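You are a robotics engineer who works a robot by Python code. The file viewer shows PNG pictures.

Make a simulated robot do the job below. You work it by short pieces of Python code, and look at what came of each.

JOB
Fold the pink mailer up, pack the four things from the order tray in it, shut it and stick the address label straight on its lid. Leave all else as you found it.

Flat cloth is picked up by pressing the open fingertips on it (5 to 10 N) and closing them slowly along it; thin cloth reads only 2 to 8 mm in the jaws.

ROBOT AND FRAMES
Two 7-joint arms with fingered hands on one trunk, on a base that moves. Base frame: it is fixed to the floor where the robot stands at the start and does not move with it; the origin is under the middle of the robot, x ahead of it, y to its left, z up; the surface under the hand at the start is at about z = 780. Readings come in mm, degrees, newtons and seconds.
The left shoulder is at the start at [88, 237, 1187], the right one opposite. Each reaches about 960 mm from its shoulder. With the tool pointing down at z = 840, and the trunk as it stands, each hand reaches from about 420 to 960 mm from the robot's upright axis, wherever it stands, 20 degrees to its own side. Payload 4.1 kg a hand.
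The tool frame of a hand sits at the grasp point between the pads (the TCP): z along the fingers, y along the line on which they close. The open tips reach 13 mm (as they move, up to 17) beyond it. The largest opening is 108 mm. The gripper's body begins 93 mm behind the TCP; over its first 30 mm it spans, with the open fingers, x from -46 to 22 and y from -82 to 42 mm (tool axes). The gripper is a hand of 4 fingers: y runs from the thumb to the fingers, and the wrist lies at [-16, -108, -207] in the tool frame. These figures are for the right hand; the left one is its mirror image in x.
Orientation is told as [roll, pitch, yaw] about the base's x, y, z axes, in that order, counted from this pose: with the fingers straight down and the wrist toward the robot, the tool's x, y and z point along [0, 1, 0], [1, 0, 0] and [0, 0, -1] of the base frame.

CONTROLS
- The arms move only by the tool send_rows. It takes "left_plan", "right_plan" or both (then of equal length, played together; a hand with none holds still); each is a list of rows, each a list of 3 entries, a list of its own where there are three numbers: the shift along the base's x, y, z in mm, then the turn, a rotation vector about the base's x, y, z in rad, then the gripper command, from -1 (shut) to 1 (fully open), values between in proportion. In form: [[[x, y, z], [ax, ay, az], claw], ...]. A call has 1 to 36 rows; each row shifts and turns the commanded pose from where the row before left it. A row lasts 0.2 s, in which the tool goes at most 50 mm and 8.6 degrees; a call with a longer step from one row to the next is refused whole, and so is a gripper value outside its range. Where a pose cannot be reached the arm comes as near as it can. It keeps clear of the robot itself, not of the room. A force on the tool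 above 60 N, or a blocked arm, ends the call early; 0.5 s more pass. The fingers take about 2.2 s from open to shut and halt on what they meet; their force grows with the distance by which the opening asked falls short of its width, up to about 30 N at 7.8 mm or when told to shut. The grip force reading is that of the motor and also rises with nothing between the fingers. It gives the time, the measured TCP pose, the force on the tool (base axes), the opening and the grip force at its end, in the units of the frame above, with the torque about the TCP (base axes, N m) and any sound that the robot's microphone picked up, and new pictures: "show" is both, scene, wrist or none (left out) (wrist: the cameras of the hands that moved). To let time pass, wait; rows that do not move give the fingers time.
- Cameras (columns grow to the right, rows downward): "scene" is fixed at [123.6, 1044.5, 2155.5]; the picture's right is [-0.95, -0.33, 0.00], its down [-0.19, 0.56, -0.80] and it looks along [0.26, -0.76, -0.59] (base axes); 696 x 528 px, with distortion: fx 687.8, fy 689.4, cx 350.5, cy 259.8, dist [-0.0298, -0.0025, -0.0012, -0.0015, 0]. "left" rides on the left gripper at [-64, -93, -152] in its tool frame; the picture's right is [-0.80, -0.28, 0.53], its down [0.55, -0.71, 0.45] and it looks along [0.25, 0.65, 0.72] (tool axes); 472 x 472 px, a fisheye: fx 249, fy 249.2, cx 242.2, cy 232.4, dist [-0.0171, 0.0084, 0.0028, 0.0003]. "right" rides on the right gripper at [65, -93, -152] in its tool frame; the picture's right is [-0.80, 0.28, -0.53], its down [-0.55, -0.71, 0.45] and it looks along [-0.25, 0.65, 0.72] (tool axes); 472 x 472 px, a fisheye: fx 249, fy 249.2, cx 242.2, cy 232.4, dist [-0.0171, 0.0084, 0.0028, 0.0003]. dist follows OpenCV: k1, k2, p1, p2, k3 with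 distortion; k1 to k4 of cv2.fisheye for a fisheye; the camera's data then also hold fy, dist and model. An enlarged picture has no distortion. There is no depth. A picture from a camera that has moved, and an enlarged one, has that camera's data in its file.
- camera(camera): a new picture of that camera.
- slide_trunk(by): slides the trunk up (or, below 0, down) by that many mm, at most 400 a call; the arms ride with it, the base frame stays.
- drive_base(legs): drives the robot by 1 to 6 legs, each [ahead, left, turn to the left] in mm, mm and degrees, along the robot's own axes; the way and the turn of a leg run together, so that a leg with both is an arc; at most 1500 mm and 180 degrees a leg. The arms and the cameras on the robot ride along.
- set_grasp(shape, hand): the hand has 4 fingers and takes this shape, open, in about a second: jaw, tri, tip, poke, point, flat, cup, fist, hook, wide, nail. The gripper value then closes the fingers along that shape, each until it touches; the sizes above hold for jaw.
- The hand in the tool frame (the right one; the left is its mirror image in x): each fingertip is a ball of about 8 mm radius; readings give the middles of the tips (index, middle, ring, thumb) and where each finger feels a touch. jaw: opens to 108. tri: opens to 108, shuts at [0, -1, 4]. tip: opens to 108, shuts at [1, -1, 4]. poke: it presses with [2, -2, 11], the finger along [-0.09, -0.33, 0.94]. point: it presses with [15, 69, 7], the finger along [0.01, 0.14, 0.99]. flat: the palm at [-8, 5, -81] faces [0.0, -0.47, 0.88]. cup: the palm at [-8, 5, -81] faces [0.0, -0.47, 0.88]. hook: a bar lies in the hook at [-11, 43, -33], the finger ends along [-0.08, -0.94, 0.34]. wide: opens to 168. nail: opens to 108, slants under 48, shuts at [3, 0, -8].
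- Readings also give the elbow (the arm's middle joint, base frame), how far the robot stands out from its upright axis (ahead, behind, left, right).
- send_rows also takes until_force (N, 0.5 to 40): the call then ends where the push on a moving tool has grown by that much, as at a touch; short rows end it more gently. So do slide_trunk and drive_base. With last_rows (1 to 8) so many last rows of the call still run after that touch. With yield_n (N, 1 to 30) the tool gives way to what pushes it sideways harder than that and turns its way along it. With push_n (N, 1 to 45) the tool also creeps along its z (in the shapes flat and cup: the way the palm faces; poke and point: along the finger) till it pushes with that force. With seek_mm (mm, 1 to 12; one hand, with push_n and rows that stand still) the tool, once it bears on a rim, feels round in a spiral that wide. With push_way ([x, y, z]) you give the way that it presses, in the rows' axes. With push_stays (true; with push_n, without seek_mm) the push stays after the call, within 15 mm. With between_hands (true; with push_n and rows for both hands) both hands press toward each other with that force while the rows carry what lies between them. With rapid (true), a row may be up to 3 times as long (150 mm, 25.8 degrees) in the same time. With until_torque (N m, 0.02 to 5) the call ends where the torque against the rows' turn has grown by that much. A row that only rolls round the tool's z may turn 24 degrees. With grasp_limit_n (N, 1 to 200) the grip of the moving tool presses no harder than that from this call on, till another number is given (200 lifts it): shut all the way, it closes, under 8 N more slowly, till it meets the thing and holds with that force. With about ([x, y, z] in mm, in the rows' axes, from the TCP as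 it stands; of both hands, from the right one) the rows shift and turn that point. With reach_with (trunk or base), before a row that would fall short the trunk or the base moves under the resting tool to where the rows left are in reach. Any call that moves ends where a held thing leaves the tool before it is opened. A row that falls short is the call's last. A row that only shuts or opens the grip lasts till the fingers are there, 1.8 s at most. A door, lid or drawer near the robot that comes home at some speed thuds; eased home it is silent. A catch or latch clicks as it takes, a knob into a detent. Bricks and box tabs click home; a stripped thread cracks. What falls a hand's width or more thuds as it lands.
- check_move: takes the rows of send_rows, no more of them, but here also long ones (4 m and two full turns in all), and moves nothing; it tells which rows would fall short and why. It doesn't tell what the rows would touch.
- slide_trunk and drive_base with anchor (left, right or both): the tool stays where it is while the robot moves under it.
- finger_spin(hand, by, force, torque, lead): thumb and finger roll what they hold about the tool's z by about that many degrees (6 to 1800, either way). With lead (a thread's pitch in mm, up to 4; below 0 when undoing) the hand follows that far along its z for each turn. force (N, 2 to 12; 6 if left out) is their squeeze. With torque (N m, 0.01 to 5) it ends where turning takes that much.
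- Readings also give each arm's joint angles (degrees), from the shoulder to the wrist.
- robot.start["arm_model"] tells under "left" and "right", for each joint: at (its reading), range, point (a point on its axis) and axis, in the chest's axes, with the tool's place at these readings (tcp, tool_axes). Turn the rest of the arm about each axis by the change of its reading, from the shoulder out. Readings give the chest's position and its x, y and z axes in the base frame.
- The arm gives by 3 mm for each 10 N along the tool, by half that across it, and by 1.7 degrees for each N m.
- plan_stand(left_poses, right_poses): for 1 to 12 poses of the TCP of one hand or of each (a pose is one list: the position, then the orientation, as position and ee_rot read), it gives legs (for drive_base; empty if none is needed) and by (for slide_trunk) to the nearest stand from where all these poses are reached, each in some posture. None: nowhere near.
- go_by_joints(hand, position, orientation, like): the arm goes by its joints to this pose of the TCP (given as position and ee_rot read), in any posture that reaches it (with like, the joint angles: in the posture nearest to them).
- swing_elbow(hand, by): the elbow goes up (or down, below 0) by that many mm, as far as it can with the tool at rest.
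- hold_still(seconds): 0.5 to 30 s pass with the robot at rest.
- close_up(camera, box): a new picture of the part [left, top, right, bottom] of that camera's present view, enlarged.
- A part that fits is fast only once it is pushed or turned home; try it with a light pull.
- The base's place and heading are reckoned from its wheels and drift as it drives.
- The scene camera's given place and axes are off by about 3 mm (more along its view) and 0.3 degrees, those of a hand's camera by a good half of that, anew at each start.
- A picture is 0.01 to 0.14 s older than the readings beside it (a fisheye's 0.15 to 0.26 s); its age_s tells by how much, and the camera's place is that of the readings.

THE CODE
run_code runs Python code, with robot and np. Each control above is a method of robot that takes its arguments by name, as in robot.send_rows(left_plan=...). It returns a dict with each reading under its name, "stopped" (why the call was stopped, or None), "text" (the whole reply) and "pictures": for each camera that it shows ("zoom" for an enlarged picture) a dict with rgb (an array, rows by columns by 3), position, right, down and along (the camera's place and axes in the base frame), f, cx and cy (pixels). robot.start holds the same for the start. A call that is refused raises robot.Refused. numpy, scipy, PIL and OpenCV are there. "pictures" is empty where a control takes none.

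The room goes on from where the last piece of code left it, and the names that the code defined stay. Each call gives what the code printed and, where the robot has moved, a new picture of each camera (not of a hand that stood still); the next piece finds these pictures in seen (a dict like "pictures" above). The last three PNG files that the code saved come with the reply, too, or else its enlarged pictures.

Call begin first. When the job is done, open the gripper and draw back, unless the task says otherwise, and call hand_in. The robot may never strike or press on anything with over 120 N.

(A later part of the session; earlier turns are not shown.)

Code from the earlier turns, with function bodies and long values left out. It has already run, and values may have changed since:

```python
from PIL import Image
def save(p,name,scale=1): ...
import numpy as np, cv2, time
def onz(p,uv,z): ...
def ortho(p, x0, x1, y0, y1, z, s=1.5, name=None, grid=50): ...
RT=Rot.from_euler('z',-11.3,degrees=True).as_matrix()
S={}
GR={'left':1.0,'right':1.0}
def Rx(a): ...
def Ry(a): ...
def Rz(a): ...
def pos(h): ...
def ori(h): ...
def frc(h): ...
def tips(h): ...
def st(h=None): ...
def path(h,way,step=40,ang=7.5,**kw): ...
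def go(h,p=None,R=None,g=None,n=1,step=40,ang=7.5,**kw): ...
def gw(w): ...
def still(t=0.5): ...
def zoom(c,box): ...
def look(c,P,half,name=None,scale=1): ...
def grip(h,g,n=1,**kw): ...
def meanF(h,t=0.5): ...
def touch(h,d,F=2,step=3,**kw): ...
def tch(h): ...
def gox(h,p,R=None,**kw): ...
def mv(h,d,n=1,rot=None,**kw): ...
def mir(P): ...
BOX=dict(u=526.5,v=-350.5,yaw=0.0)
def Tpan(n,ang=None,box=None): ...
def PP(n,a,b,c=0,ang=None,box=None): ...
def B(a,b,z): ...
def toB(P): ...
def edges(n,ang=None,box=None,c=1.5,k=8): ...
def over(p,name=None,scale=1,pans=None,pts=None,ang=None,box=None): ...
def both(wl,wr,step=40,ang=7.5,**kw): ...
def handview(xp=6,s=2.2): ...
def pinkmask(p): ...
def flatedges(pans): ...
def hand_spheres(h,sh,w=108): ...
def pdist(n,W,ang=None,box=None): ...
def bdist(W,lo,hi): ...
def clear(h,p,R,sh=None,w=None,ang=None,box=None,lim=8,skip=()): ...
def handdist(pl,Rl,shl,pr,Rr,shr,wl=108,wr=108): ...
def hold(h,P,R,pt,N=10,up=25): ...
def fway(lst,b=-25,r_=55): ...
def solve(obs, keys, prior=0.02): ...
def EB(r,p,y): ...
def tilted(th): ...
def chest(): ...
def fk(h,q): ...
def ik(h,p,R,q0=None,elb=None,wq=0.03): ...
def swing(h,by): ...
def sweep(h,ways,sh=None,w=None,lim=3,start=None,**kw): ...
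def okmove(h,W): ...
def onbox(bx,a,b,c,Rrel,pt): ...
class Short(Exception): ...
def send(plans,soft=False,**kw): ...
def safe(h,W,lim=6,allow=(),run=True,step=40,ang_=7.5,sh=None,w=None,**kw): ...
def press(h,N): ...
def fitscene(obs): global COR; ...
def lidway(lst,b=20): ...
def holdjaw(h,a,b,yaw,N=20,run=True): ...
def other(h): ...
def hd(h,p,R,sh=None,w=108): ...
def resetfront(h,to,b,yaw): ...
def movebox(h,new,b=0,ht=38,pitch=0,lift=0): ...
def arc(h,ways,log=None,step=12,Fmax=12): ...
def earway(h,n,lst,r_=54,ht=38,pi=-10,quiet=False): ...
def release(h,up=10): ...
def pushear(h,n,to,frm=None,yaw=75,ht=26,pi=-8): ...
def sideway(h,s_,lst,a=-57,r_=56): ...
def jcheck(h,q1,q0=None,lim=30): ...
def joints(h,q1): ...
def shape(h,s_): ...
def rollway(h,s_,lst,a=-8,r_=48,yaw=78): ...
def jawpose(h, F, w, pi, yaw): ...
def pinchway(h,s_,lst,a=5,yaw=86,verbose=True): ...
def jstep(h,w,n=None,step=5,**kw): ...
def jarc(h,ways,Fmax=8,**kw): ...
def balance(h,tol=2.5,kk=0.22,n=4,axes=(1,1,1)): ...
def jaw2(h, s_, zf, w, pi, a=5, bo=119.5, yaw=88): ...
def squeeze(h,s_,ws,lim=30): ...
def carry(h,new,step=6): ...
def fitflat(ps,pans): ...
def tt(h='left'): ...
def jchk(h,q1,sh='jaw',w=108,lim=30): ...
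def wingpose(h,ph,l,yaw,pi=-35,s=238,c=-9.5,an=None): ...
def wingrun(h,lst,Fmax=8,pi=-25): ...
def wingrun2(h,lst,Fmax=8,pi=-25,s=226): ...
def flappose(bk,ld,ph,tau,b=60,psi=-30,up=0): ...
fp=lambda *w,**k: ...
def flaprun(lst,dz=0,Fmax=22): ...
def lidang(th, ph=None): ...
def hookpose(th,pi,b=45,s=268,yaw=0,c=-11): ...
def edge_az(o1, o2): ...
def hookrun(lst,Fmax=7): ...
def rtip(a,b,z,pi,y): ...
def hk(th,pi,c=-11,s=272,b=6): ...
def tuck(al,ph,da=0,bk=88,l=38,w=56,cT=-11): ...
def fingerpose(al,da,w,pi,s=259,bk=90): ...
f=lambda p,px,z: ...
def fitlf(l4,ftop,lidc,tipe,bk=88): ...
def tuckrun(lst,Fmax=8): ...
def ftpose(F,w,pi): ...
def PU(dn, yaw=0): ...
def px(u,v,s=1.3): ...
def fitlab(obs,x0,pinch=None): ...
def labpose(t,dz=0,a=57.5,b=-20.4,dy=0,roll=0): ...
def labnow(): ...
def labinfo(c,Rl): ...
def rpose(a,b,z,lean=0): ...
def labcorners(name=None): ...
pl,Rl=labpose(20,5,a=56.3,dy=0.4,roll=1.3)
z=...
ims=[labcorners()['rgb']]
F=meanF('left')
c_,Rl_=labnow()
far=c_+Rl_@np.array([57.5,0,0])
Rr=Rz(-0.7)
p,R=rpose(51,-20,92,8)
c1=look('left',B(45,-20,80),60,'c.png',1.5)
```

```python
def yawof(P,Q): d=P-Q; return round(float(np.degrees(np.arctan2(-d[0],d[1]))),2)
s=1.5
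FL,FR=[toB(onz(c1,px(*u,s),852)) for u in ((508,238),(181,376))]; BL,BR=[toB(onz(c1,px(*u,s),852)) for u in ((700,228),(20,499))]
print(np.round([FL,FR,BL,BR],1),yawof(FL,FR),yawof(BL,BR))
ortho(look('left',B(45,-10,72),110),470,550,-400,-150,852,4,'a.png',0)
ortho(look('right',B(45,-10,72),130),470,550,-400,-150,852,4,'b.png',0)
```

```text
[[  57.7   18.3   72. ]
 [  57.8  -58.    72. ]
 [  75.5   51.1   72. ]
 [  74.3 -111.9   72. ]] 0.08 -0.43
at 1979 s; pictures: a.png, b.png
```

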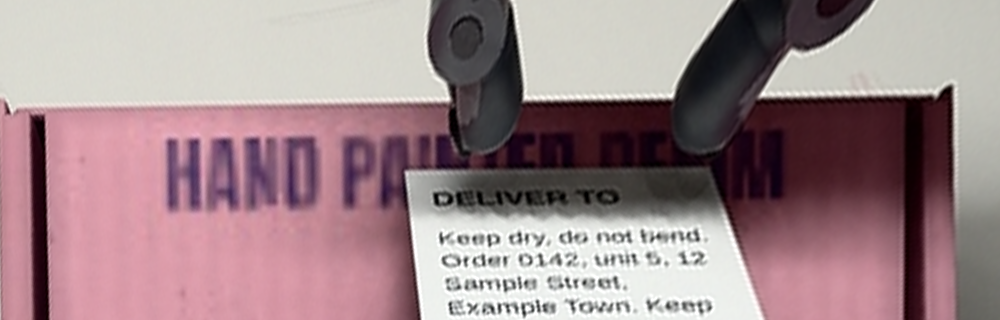

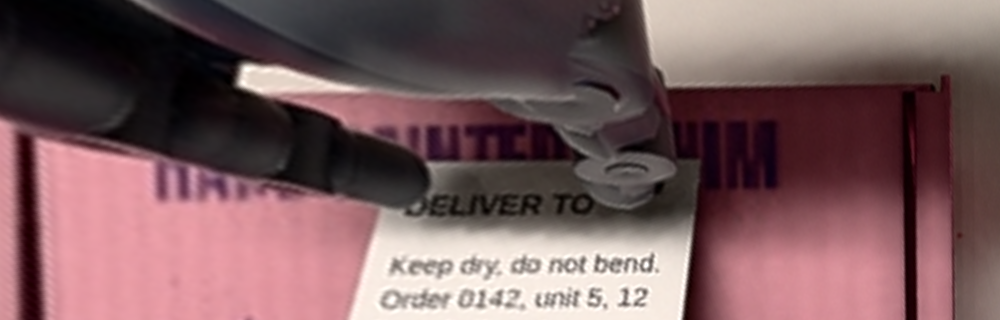

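```python
r=touch('right',[0.5,0,-12],1.5,1.0,soft=True); print(r['stopped']); st('right'); print(tch('right'),np.round(toB(tips('right')),1))
print(np.round(meanF('right'),2),np.round(meanF('left'),2))
c2=look('right',B(30,-20,75),90,'b.png',1.5)
c1=look('left',B(45,-20,80),60,'c.png',1.5)
```

```text
stopped in row 10 (right hand): the force on the tool changed by as much as was asked; the commanded pose now lies on the row's line, as far along as the tool got
R p [ 499.6 -286.8  869.4] rpy [ 8.  -1.8 89.6] F [0.2 0.1 1.5] w 32.7 gf 0.1 tip elb [ 347. -562. 1295.] q [  81   46 -126   80   -4   34   75]
{'T': [495.7, -314.6, 856.3]} [[ 49.3   7.1  85.2]
 [ 64.5 -23.3 138.6]
 [ 83.8 -28.  144.6]
 [ 49.2 -43.7  85.2]]
[0.42 0.43 1.16] [-0.44  0.36 -0.26]
at 1983 s; pictures: scene, right, b.png, c.png
```

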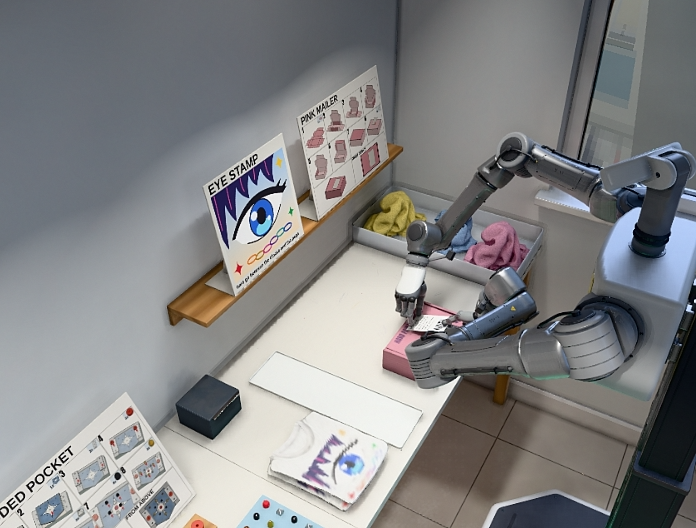

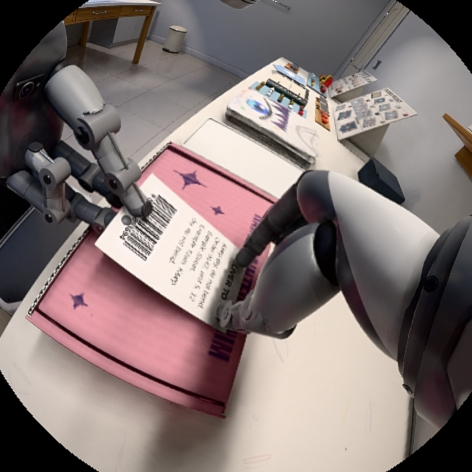

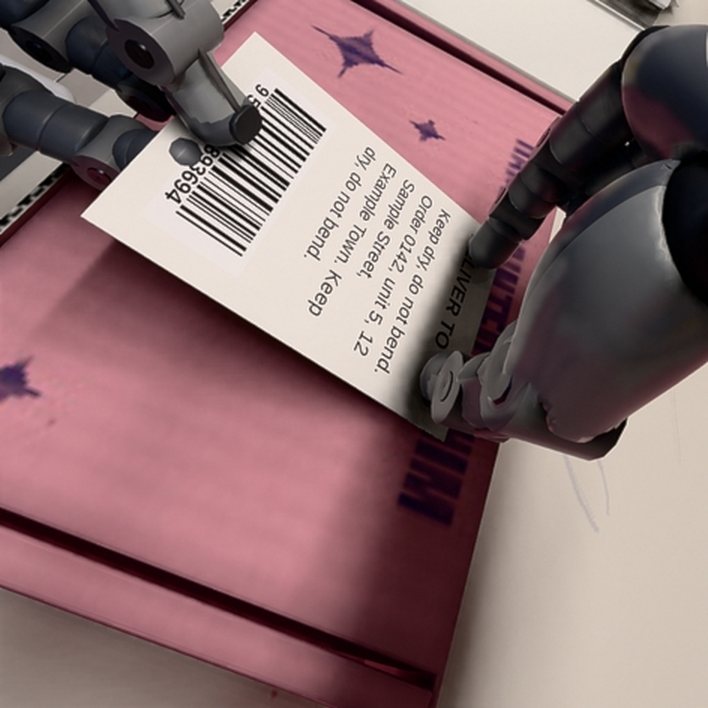

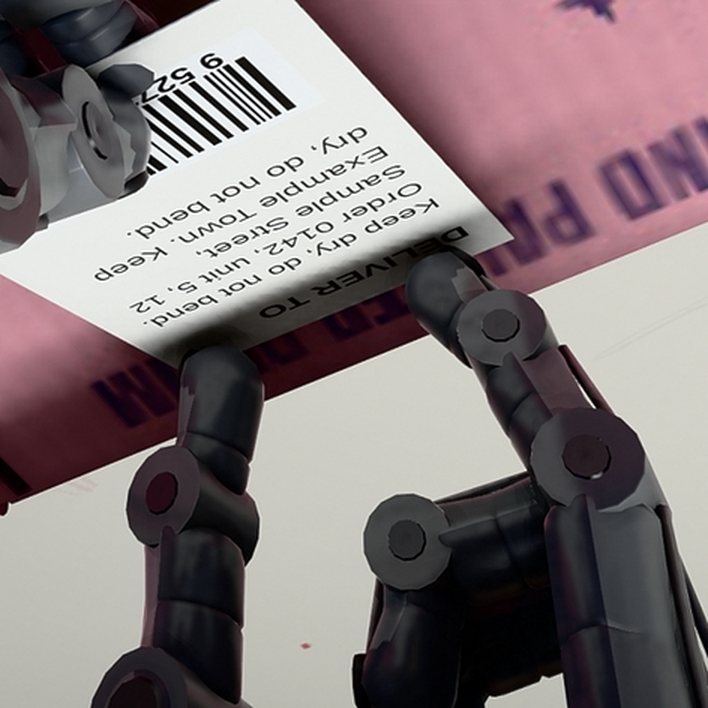

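```python
th=tips('right')[3]; Rr=Rx(-1.0)
go('right',th+Rr@(pos('right')-th),Rr@ori('right'),n=2,soft=True); print(np.round(meanF('right'),2),tch('right'),np.round(toB(tips('right'))[[0,3]],1))
r=send({'right':[[[0,0,0],[0,0,0],GR['right']]]*5},push_n=3,push_way=[0,0,-1],push_stays=True,soft=True); print(r['stopped'])
print(np.round(meanF('right'),2),tch('right'),np.round(toB(tips('right'))[[0,3]],1)); print(np.round(meanF('left'),2),tch('left'))
c2=look('right',B(30,-20,75),90,'b.png',1.5)
ortho(look('left',B(45,-10,72),110),440,550,-400,-150,852,4,'a.png',0)
```

```text
[0.39 0.18 0.4 ] None [[ 50.6   5.4  84.7]
 [ 52.3 -43.7  85.7]]
extra {'right_still pressing with': 3}
None
extra {'right_still pressing with': 3}
[1.19 0.74 4.17] {'T': [497.8, -318.1, 856.1]} [[ 50.7   4.3  85. ]
 [ 52.4 -44.8  86. ]]
extra {'right_still pressing with': 3}
[-0.73  0.12  0.1 ] {'I': [409.9, -278.4, 888.5], 'M': [409.9, -296.9, 887.3], 'T': [409.6, -285.6, 889.1]}
at 1987 s; pictures: scene, b.png, a.png
```

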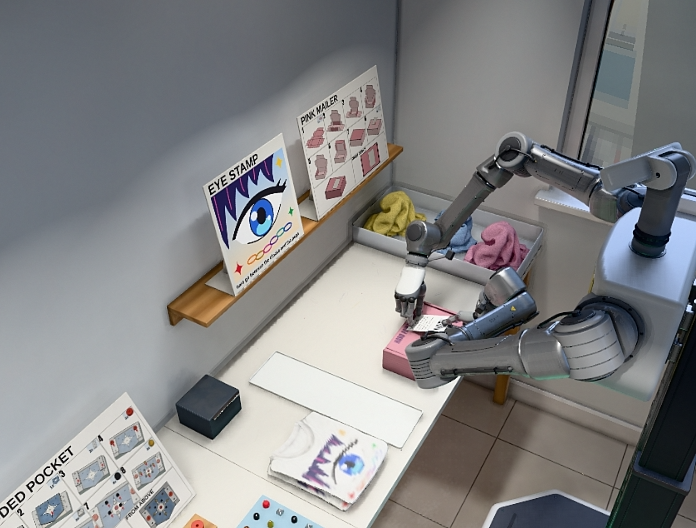

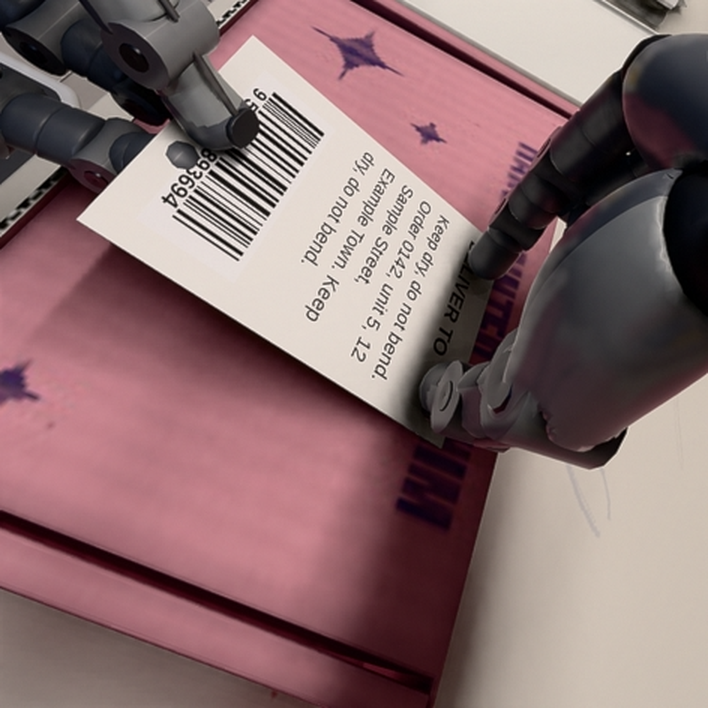

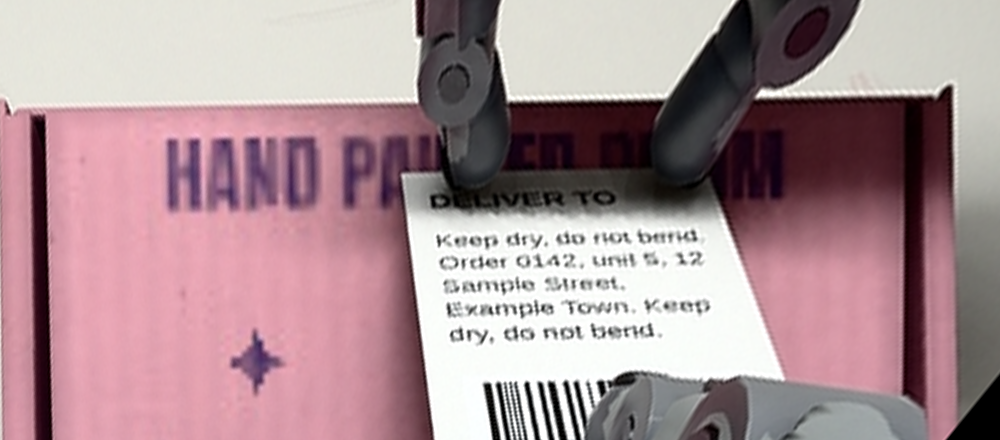

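```python
for k in range(3):
    th=tips('right')[3]-[0,0,10]; ab=RT@(th-pos('right')); rv=list(map(float,RT@np.radians([-0.4,0,0])))
    r=send({'right':[[[0,0,0],rv,GR['right']]]*2+[[[0,0,0],[0,0,0],GR['right']]]*3},about=list(map(float,ab)),push_n=3,push_way=[0,0,-1],push_stays=True,soft=True)
    print(r['stopped'],np.round(frc('right'),2),tch('right'),np.round(toB(tips('right'))[[0,3]],1))
    if 'I' in (tch('right') or {}): break
print(np.round(meanF('right'),2),tch('right'),np.round(S['right_wrist_torque'],3))
c2=look('right',B(30,-20,75),90,'b.png',1.5)
ortho(look('left',B(45,-10,72),110),440,550,-400,-150,852,4,'a.png',0)
```

```text
extra {'right_still pressing with': 3}
None [1.29 0.16 2.7 ] {'I': [496.5, -262.8, 856.6], 'T': [496.9, -318.3, 856.8]} [[ 50.6   4.8  85.2]
 [ 51.8 -46.1  84.9]]
extra {'right_still pressing with': 3}
[ 0.87 -0.58  2.92] {'T': [496.5, -318.4, 855.2]} [-0.08 -0.01  0.01]
at 1989 s; pictures: scene, right, b.png, a.png
```

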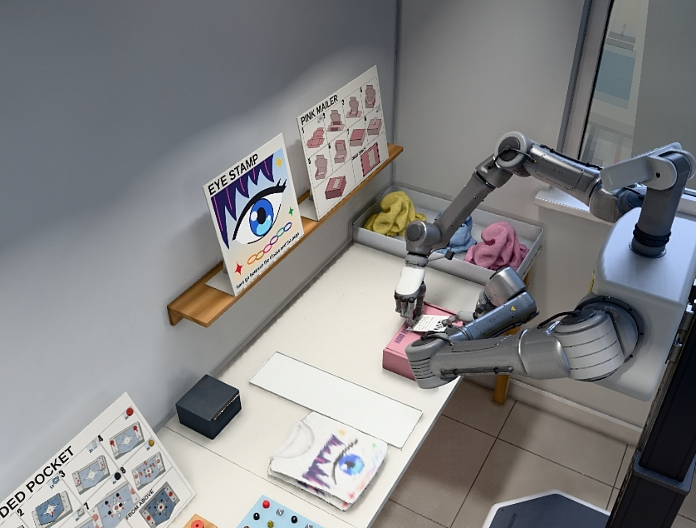

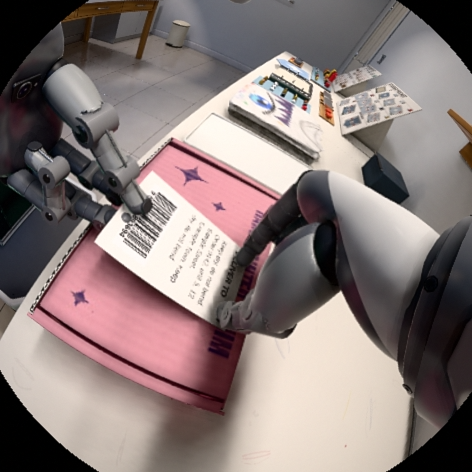

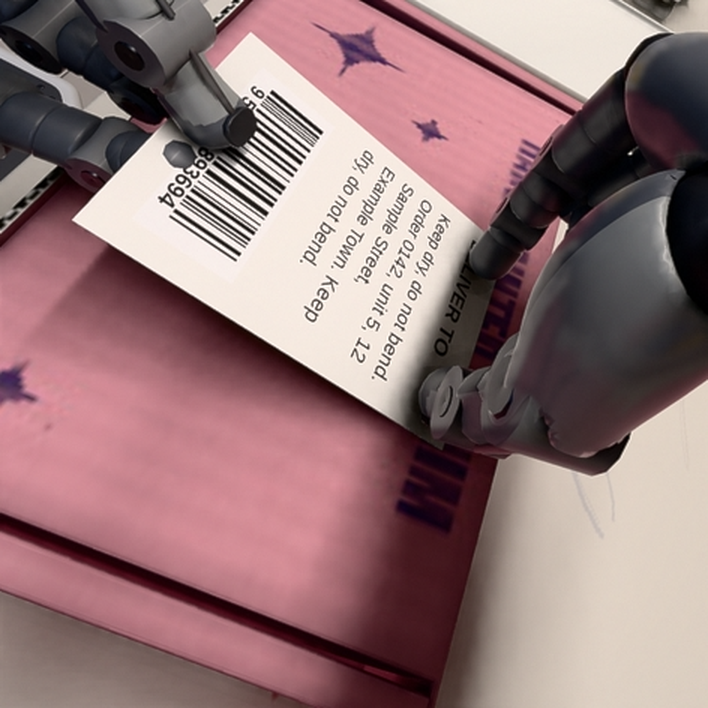

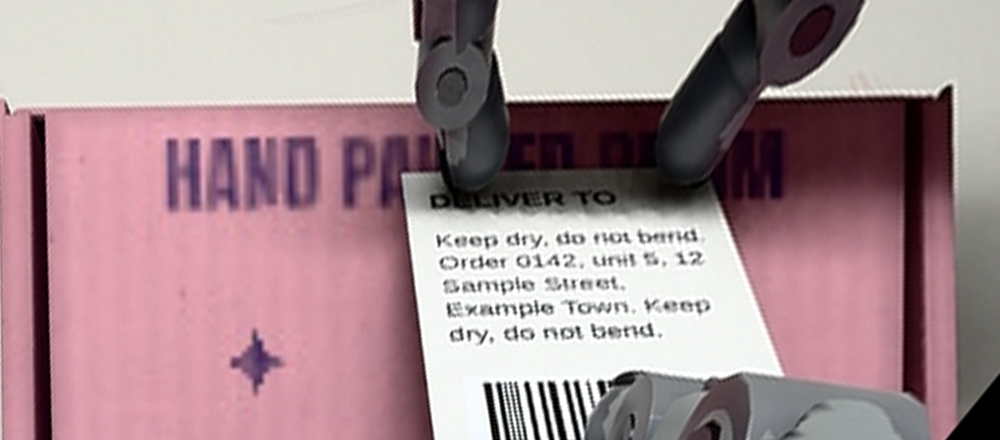

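```python
th=tips('right')[3]-[0,0,10]; ab=RT@(th-pos('right')); rv=list(map(float,RT@np.radians([-0.3,0,0])))
r=send({'right':[[[0,0,0],rv,GR['right']]]*2+[[[0,0,0],[0,0,0],GR['right']]]*3},about=list(map(float,ab)),push_n=3,push_way=[0,0,-1],push_stays=True,soft=True)
print(r['stopped'],np.round(meanF('right'),2),tch('right'),np.round(S['right_wrist_torque'],3))
print(clear('left',pos('left'),ori('left'),'jaw',10,lim=20))
for w in (2,5,9):
    r=grip('left',gw(w),2,soft=True); print(w,r['stopped'],S['left_gripper_width'],S['left_grip_force'],tch('left'),np.round(frc('right'),1),tch('right'))
still(); st('left'); print(np.round(toB(tips('left')),1))
c2=look('right',B(0,-20,85),110,'b.png',1.5)
ortho(look('left',B(45,-10,72),110),440,550,-400,-150,852,4,'a.png',0)
```

```text
extra {'right_still pressing with': 3}
extra {'right_still pressing with': 3}
None [ 1.06 -0.46  2.22] {'I': [496.7, -262.3, 855.5], 'T': [497.3, -317.0, 854.6]} [ 0.03 -0.01 -0.03]
{'front': ('M2', 5.2), 'lid': ('M2', 8.1), 'flap': ('M2', 8.1)}
extra {'right_still pressing with': 3}
2 None 0.0 9.9 {'I': [410.1, -278.0, 888.2], 'M': [410.6, -298.7, 888.2], 'T': [410.3, -285.6, 888.3]} [1.3 0.2 1.6] {'I': [496.5, -260.5, 855.9], 'T': [497.1, -316.4, 855.3]}
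extra {'right_still pressing with': 3}
5 None 1.9 0.0 None [0.5 0.8 2.2] {'I': [496.0, -261.1, 854.9]}
extra {'right_still pressing with': 3}
9 None 7.7 0.0 None [-0.9  0.3  1.5] {'I': [496.1, -260.9, 855.2]}
extra {'right_still pressing with': 3}
L p [ 405.7 -287.6  888.6] rpy [   7.9   64.3 -169.3] F [-0.8 -0.7 -0.3] w 7.5 gf 0.1 tri elb [ 304.   38. 1080.] q [ 56   5 -91 105  26 -97 -65]
[[-45.8  -8.6  95.1]
 [-45.4 -27.2  94.6]
 [-94.9 -44.9 143.1]
 [-36.2 -16.2 118.8]]
at 1995 s; pictures: scene, left, b.png, a.png
```

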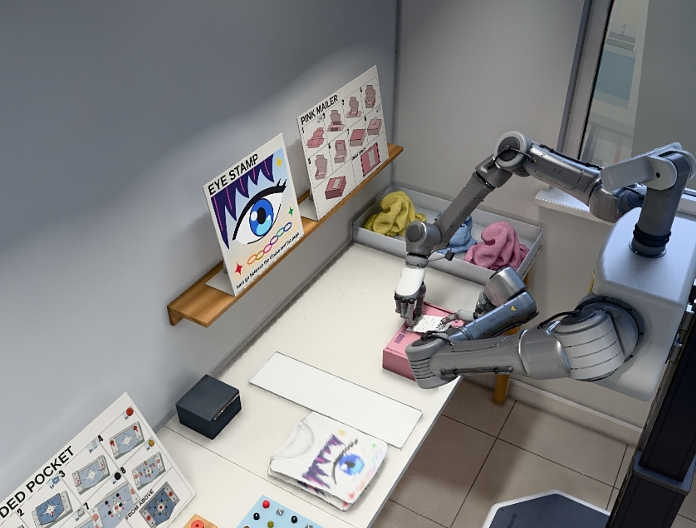

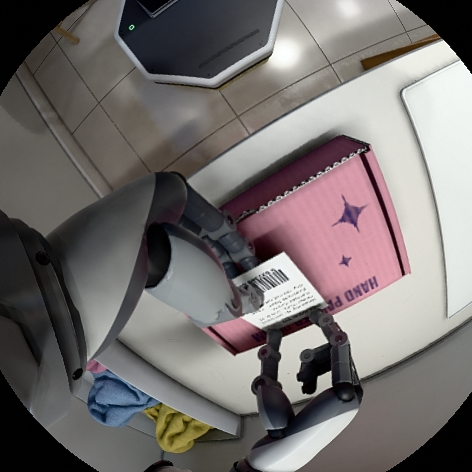

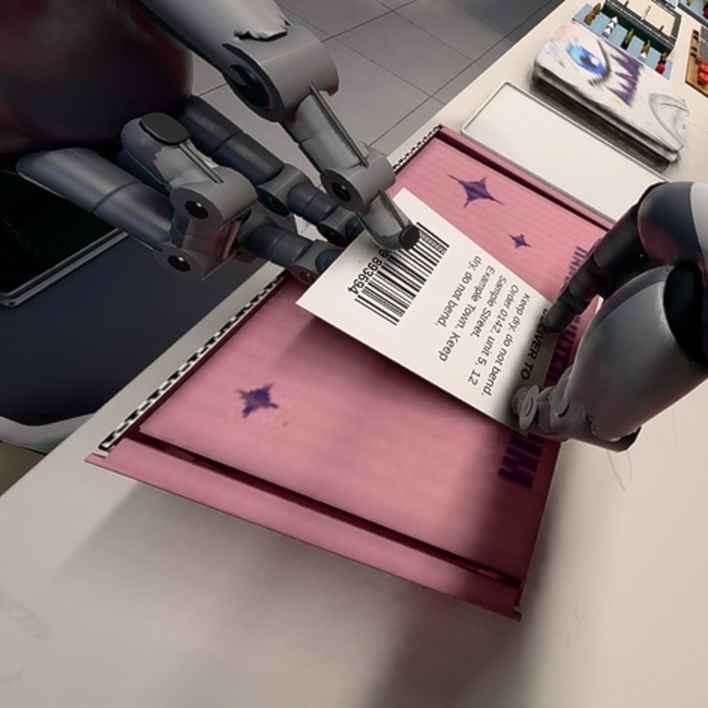

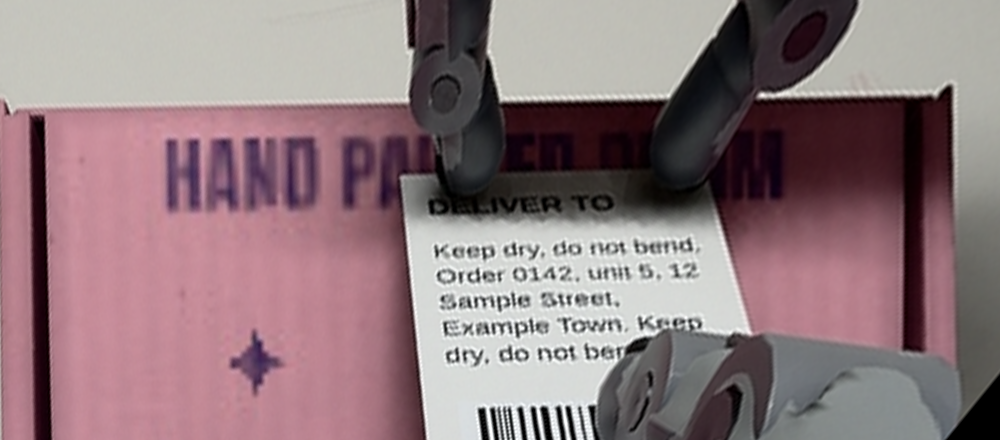

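```python
p0,R0_=pos('left').copy(),ori('left').copy(); tp=tips('left')[:2].mean(0)
def lp(back,down,pitch):
    Rr=Rz(BOX['yaw'])@Ry(pitch)@Rz(-BOX['yaw']); return tp+Rz(BOX['yaw'])@np.array([-back,0,-down])+Rr@(p0-tp),Rr@R0_
for a_ in ((0,0,0),(4,3,4),(8,6,8),(14,8,8),(22,8,8),(40,0,8)):
    print(a_,clear('left',*lp(*a_),'jaw',8,lim=20))
W=[lp(4,3,4)+(None,6),lp(8,6,8)+(None,6)]
print(okmove('left',W+[lp(22,8,8)+(None,6)]))
r=path('left',W,soft=True); print(r['stopped']); still(); print(np.round(toB(tips('left')),1),tch('left'),np.round(frc('right'),1),tch('right'))
c2=look('right',B(0,-20,85),110,'b.png',1.5)
ortho(look('left',B(45,-10,72),110),440,550,-400,-150,852,4,'a.png',0)
```

```text
(0, 0, 0) {'front': ('M2', 5.8), 'lid': ('M2', 8.7), 'flap': ('M2', 8.7)}
(4, 3, 4) {'front': ('M2', 5.6), 'lid': ('M2', 8.2), 'flap': ('M2', 8.2)}
(8, 6, 8) {'front': ('M2', 4.8), 'lid': ('M2', 7.1), 'flap': ('M2', 7.1)}
(14, 8, 8) {'front': ('M2', 3.2), 'lid': ('M3', 6.5), 'flap': ('M3', 6.5)}
(22, 8, 8) {'front': ('M3', 5.0), 'lid': ('Mtip', 8.3), 'flap': ('Mtip', 8.3)}
(40, 0, 8) {'front': ('Mtip', 17.0)}
(True, 'every row is in reach')
extra {'right_still pressing with': 3}
None
extra {'right_still pressing with': 3}
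[[-55.1  -9.8  88.1]
 [-55.4 -27.8  88.9]
 [-97.2 -45.8 142.6]
 [-42.4 -17.4 110.3]] None [ 0.1 -0.1  2.2] {'I': [495.6, -261.5, 854.0], 'T': [496.2, -317.3, 853.5]}
at 1999 s; pictures: scene, left, b.png, a.png
```

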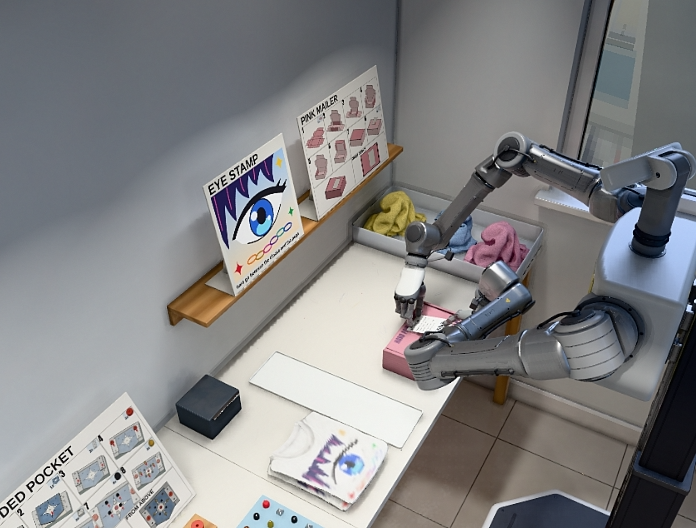

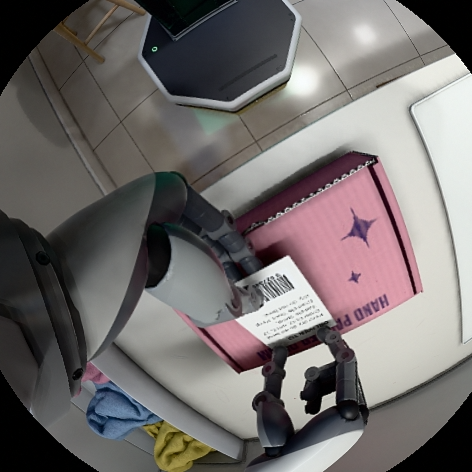

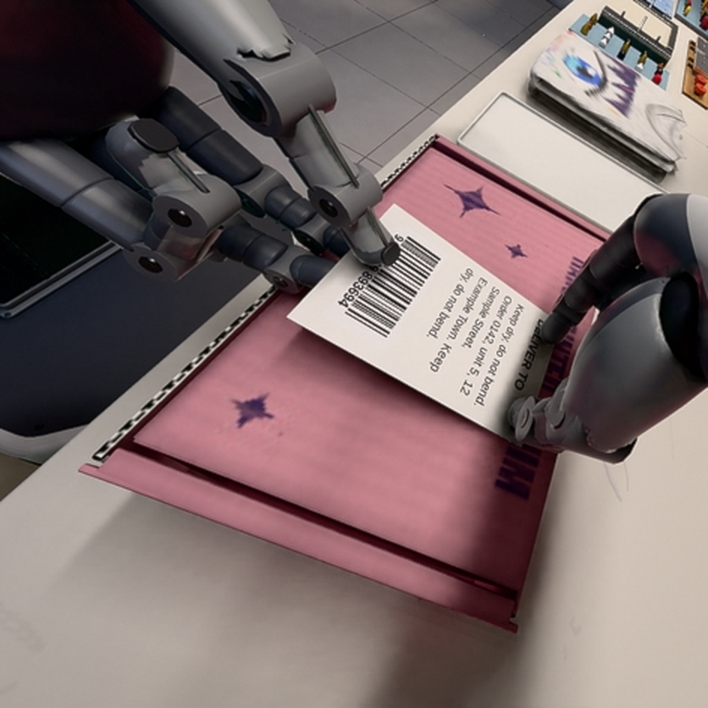

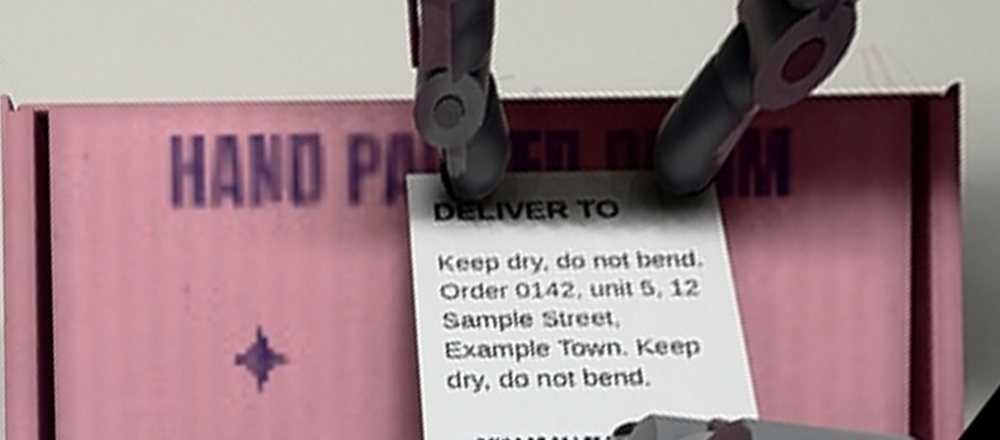

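```python
W=[lp(13,6.5,8)+(None,7),lp(23,6,8)+(None,12)]
r=path('left',W,soft=True); print(r['stopped']); still(1.5); print(np.round(toB(tips('left')),1),tch('left'),np.round(frc('right'),1),tch('right'),np.round(toB(tips('right'))[[0,3]],1))
c2=look('right',B(0,-20,75),110,'b.png',1.5)
ortho(look('left',B(0,-10,72),130),360,550,-400,-140,852,3.5,'a.png',0)
ortho(look('right',B(0,-10,72),150),360,550,-400,-140,852,3.5,'c.png',0)
```

```text
extra {'right_still pressing with': 3}
None
extra {'right_still pressing with': 3}
[[ -67.9   -7.8   89.6]
 [ -68.2  -25.7   90.2]
 [-109.6  -44.2  144. ]
 [ -55.   -15.5  111.7]] None [-0.1 -0.   4.1] {'I': [505.6, -263.5, 852.5]} [[ 50.9   3.6  80.3]
 [ 51.5 -45.   82.4]]
at 2004 s; pictures: scene, left, b.png, a.png, c.png
```

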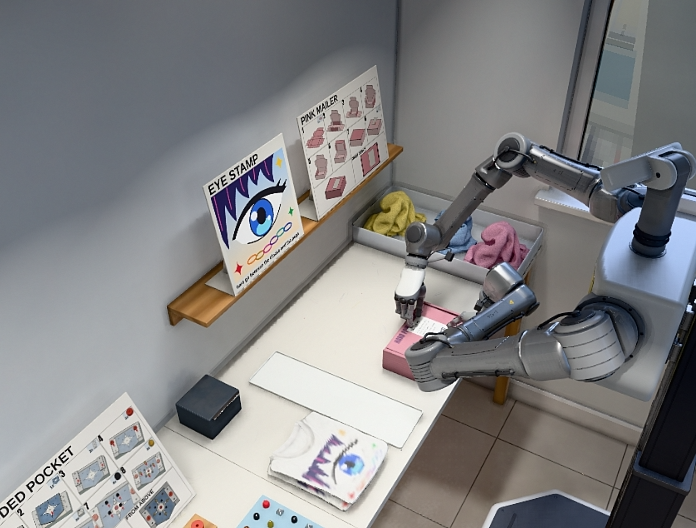

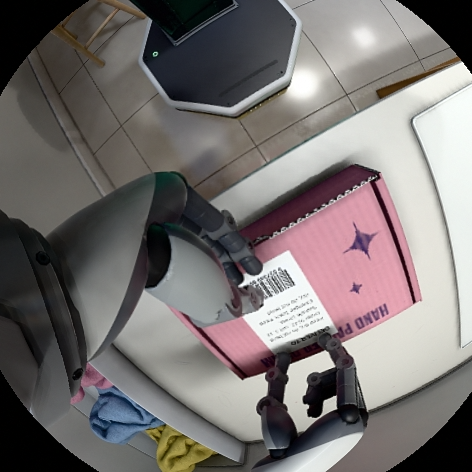

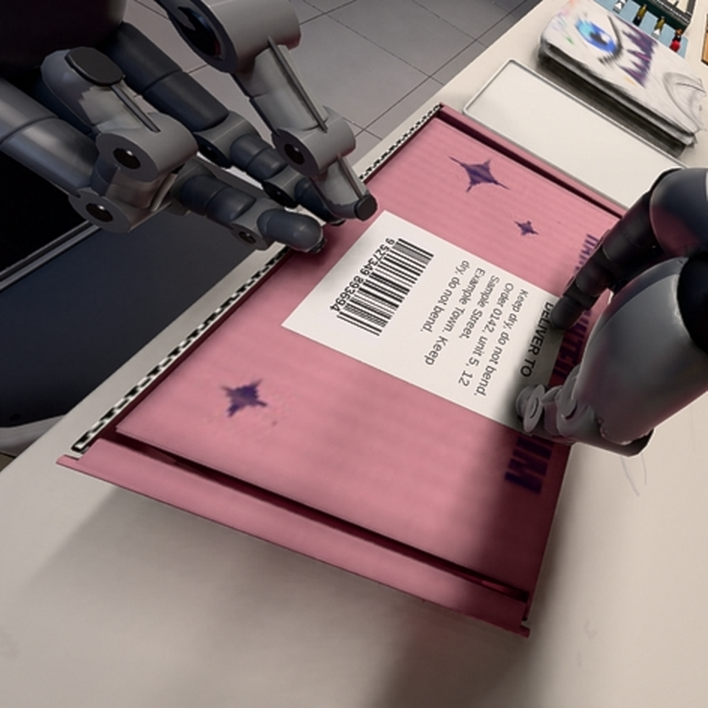

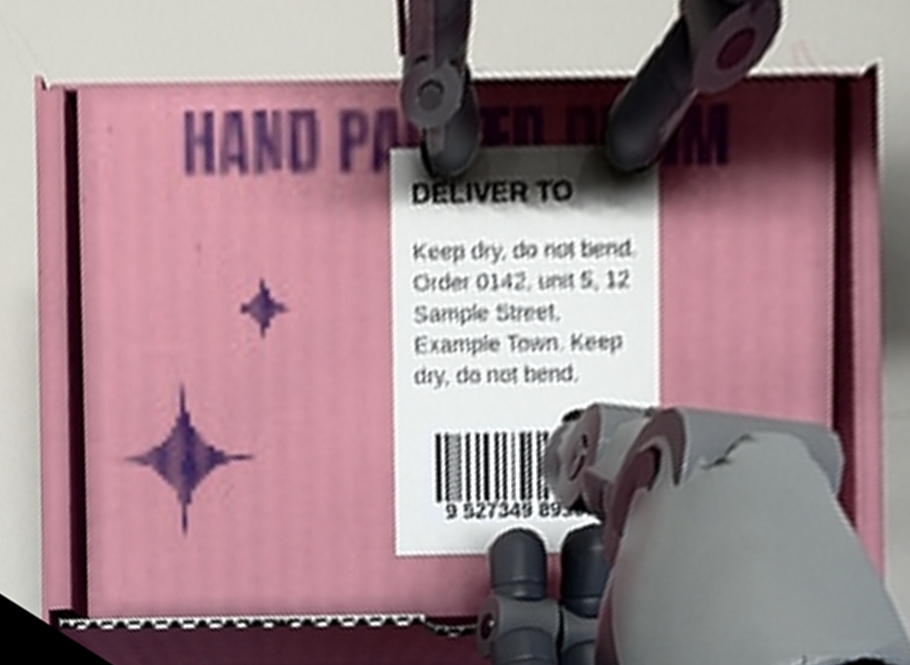

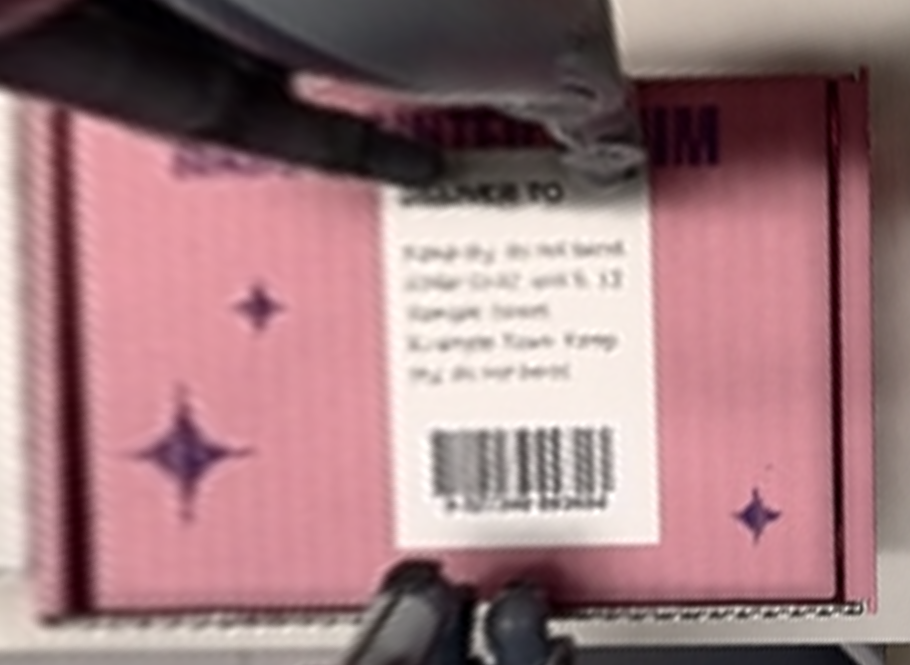

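```python
p=pos('left').copy(); R=ori('left').copy()
W=[(p+[-12,0,12],R,None,2),(p+[-25,40,90],R,None,1)]
print(okmove('left',W),sweep('left',W,'jaw',8,lim=4))
path('left',W,20); st('left')
r=send({'right':[[[0,0,0],[0,0,0],GR['right']]]*8},push_n=7,push_way=[0,0,-1],soft=True); print(r['stopped'],np.round(frc('right'),1),tch('right'),np.round(toB(tips('right'))[[0,3]],1))
print(r['text'][:1500])
mv('right',[0,0,14],3); still(); st('right')
ortho(look('left',B(0,-10,72),150),360,550,-400,-140,852,3.5,'a.png',0)
c2=look('right',B(0,-20,75),120,'b.png',1.5)
```

```text
(True, 'every row is in reach') {}
extra {'right_still pressing with': 3}
L p [ 359.  -247.7  972.5] rpy [   5.3   56.3 -171.8] F [0.2 0.1 0.7] w 8.6 gf 0.0 tri elb [ 360.   59. 1175.] q [  71   13  -88  125   49 -100  -52]
None [-0.2 -1.1  7.7] {'I': [506.5, -263.3, 851.7], 'T': [508.8, -316.0, 852.2]} [[ 51.2   4.8  81.1]
 [ 52.  -45.4  81.2]]
time: 2007.9
left_position: [303.9, -313.5, 972.8]
left_ee_rot: [5.0, 56.3, 176.8]
left_contact_force: [0.4, -0.3, 0.6]
left_mean force: [-0.02, -0.04, 0.04]
left_wrist_torque: [0.0, 0.0, 0.03]
left_gripper_width: 8.6
left_grip_force: 0.1
left_shape: tri
left_fingertips: [[-9.4, 11.9, 5.2], [8.5, 12.8, 4.2], [27.3, -7.7, -60.4], [0.1, -13.0, 3.5]]
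left_joint angles: [71.0, 13.2, -88.0, 125.0, 48.8, -99.7, -51.5]
left_elbow: [364.6, -12.5, 1175.1]
right_position: [435.8, -381.9, 865.3]
right_ee_rot: [7.9, 0.7, 78.4]
right_contact_force: [-0.4, -1.0, 7.7]
right_mean force: [-0.46, -0.29, 6.92]
right_wrist_torque: [-0.19, -0.02, -0.01]
right_gripper_width: 32.3
right_grip_force: 0.1
right_shape: tip
right_fingertips: [[0.2, 24.9, 4.0], [-9.3, -3.9, -51.1], [-27.0, -7.9, -59.8], [-1.6, -25.3, 4.2]]
right_touch: [[-6.0, 26.0, 12.6], -, -, [-8.5, -26.7, 12.4]]
right_joint angles: [82.6, 44.9, -127.5, 79.8, -4.8, 33.5, 76.9]
right_elbow: [234.9, -615.5, 1301.1]
right joints allow a turn about the tool's z of: [220.0, -360.0]
trunk travel left (down, up): [-803.0, 137.0]
robot x, y, heading: [-112.5, -136.0, -10.9]
stands out: [681.0, 289.0, 310.0, 485.0]
chest position: [-112.5, -139.5, 1296.3]
chest axes: [[0.982, -0.1891, -0.0036], [0.1891, 0.982, 0.0011], [0.0033, -0.0017, 1.0]]
R p [ 500.5 -287.2  876.4] rpy [ 8.   0.4 89.7] F [-1.  -0.4  1. ] w 32.8 gf 0.1 tip elb [ 349. -557. 1308.] q [  84   46 -128   81   -5   34   78]
at 2009 s; pictures: scene, right, left, a.png, b.png
```

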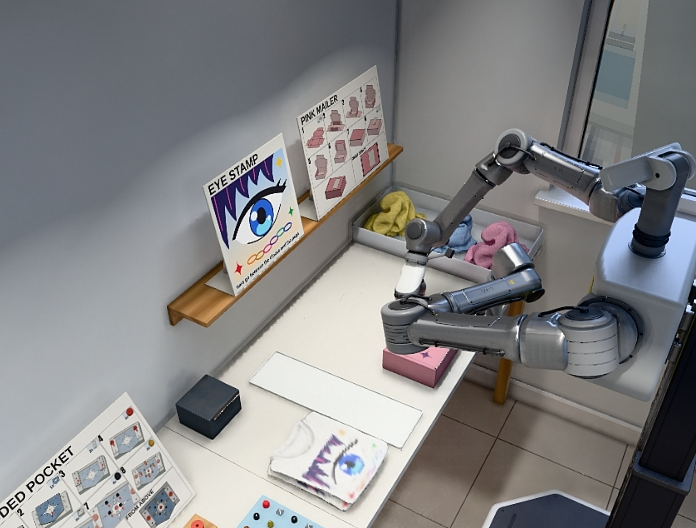

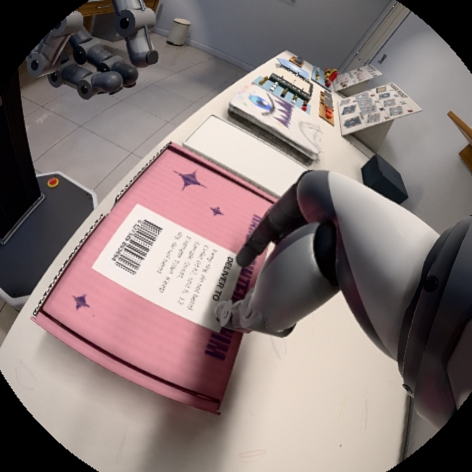

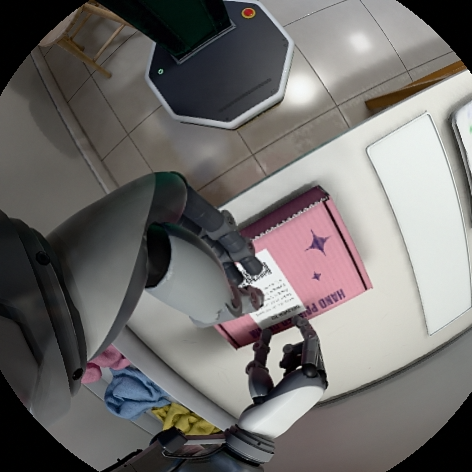

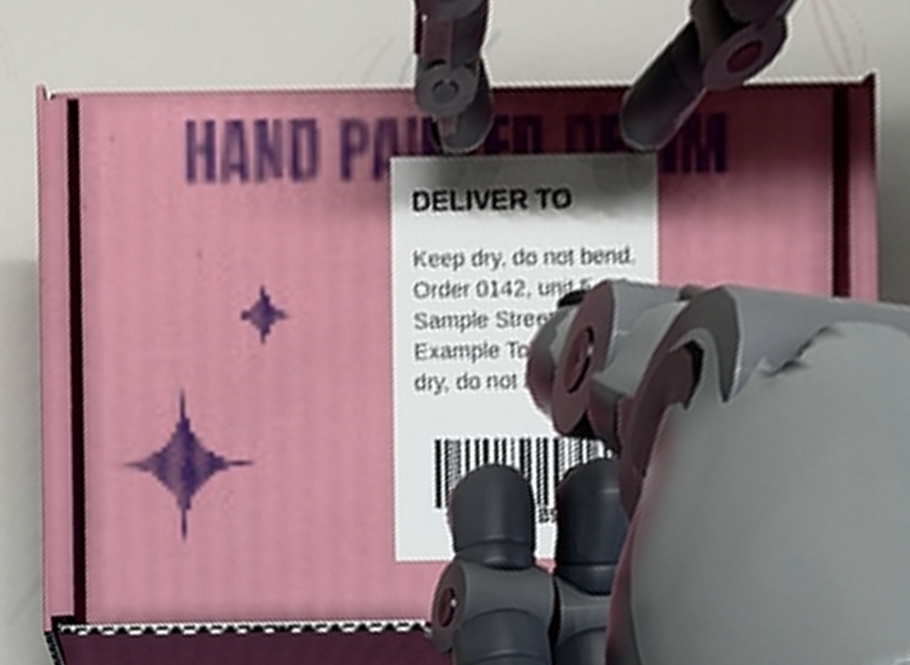

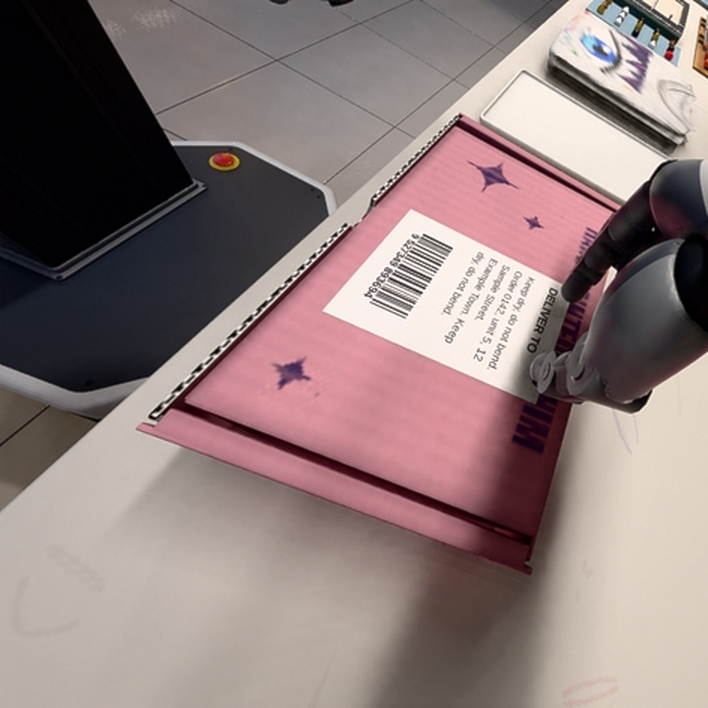

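```python
R=ori('left').copy()
W=[(np.array([420,-70,985.]),R,None,1)]
print(okmove('left',W),sweep('left',W,'jaw',8,lim=20),hd('left',W[0][0],R,'jaw',8))
path('left',W,30); st('left')
def dab(a,b,N=8,R=None):
    R=Rd if R is None else R
    Tm=(tips('right')[[0,3]].mean(0)-pos('right'))@ori('right')
    p=B(a,b,88)-R@Tm
    safe('right',[(p,R,None,1)],2,sh='tip',w=S['right_gripper_width'],step=20)
    gox('right',p,R)
    r=touch('right',[0,0,-13],1.5,1.5,soft=True)
    r=send({'right':[[[0,0,0],[0,0,0],GR['right']]]*9},push_n=N,push_way=[0,0,-1],soft=True)
    print((a,b),r['stopped'],np.round(RT.T@np.array(S['right_mean force']),1),{k:np.round(toB(v)).tolist() for k,v in (tch('right') or {}).items()},[ (k,v) for k,v in r.items() if 'sound' in k or 'hear' in k])
    mv('right',[0,0,12],3)
Rd=Rx(0.5)@ori('right')
mv('right',[0,0,3],1)
for a in (24,0): dab(a,-19)
still()
c2=look('right',B(0,-20,75),120,'b.png',1.5)
ortho(look('left',B(0,-10,72),150),360,550,-400,-140,852,3.5,'a.png',0)
```

```text
(True, 'every row is in reach') {} (161.1, 'Rtip', 'palm')
L p [419.1 -68.6 984.4] rpy [   5.1   56.3 -171.8] F [ 0.7  0.2 -0.2] w 8.6 gf 0.1 tri elb [ 326.  258. 1221.] q [ 68  44 -88 139  46 -89 -64]
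(24, -19) None [-0.8 -0.4  7.5] {'I': [30.0, 8.0, 70.0], 'T': [31.0, -44.0, 72.0]} []
(0, -19) None [-0.3 -0.5  7.6] {'T': [5.0, -44.0, 69.0]} []
at 2027 s; pictures: scene, right, left, b.png, a.png
```

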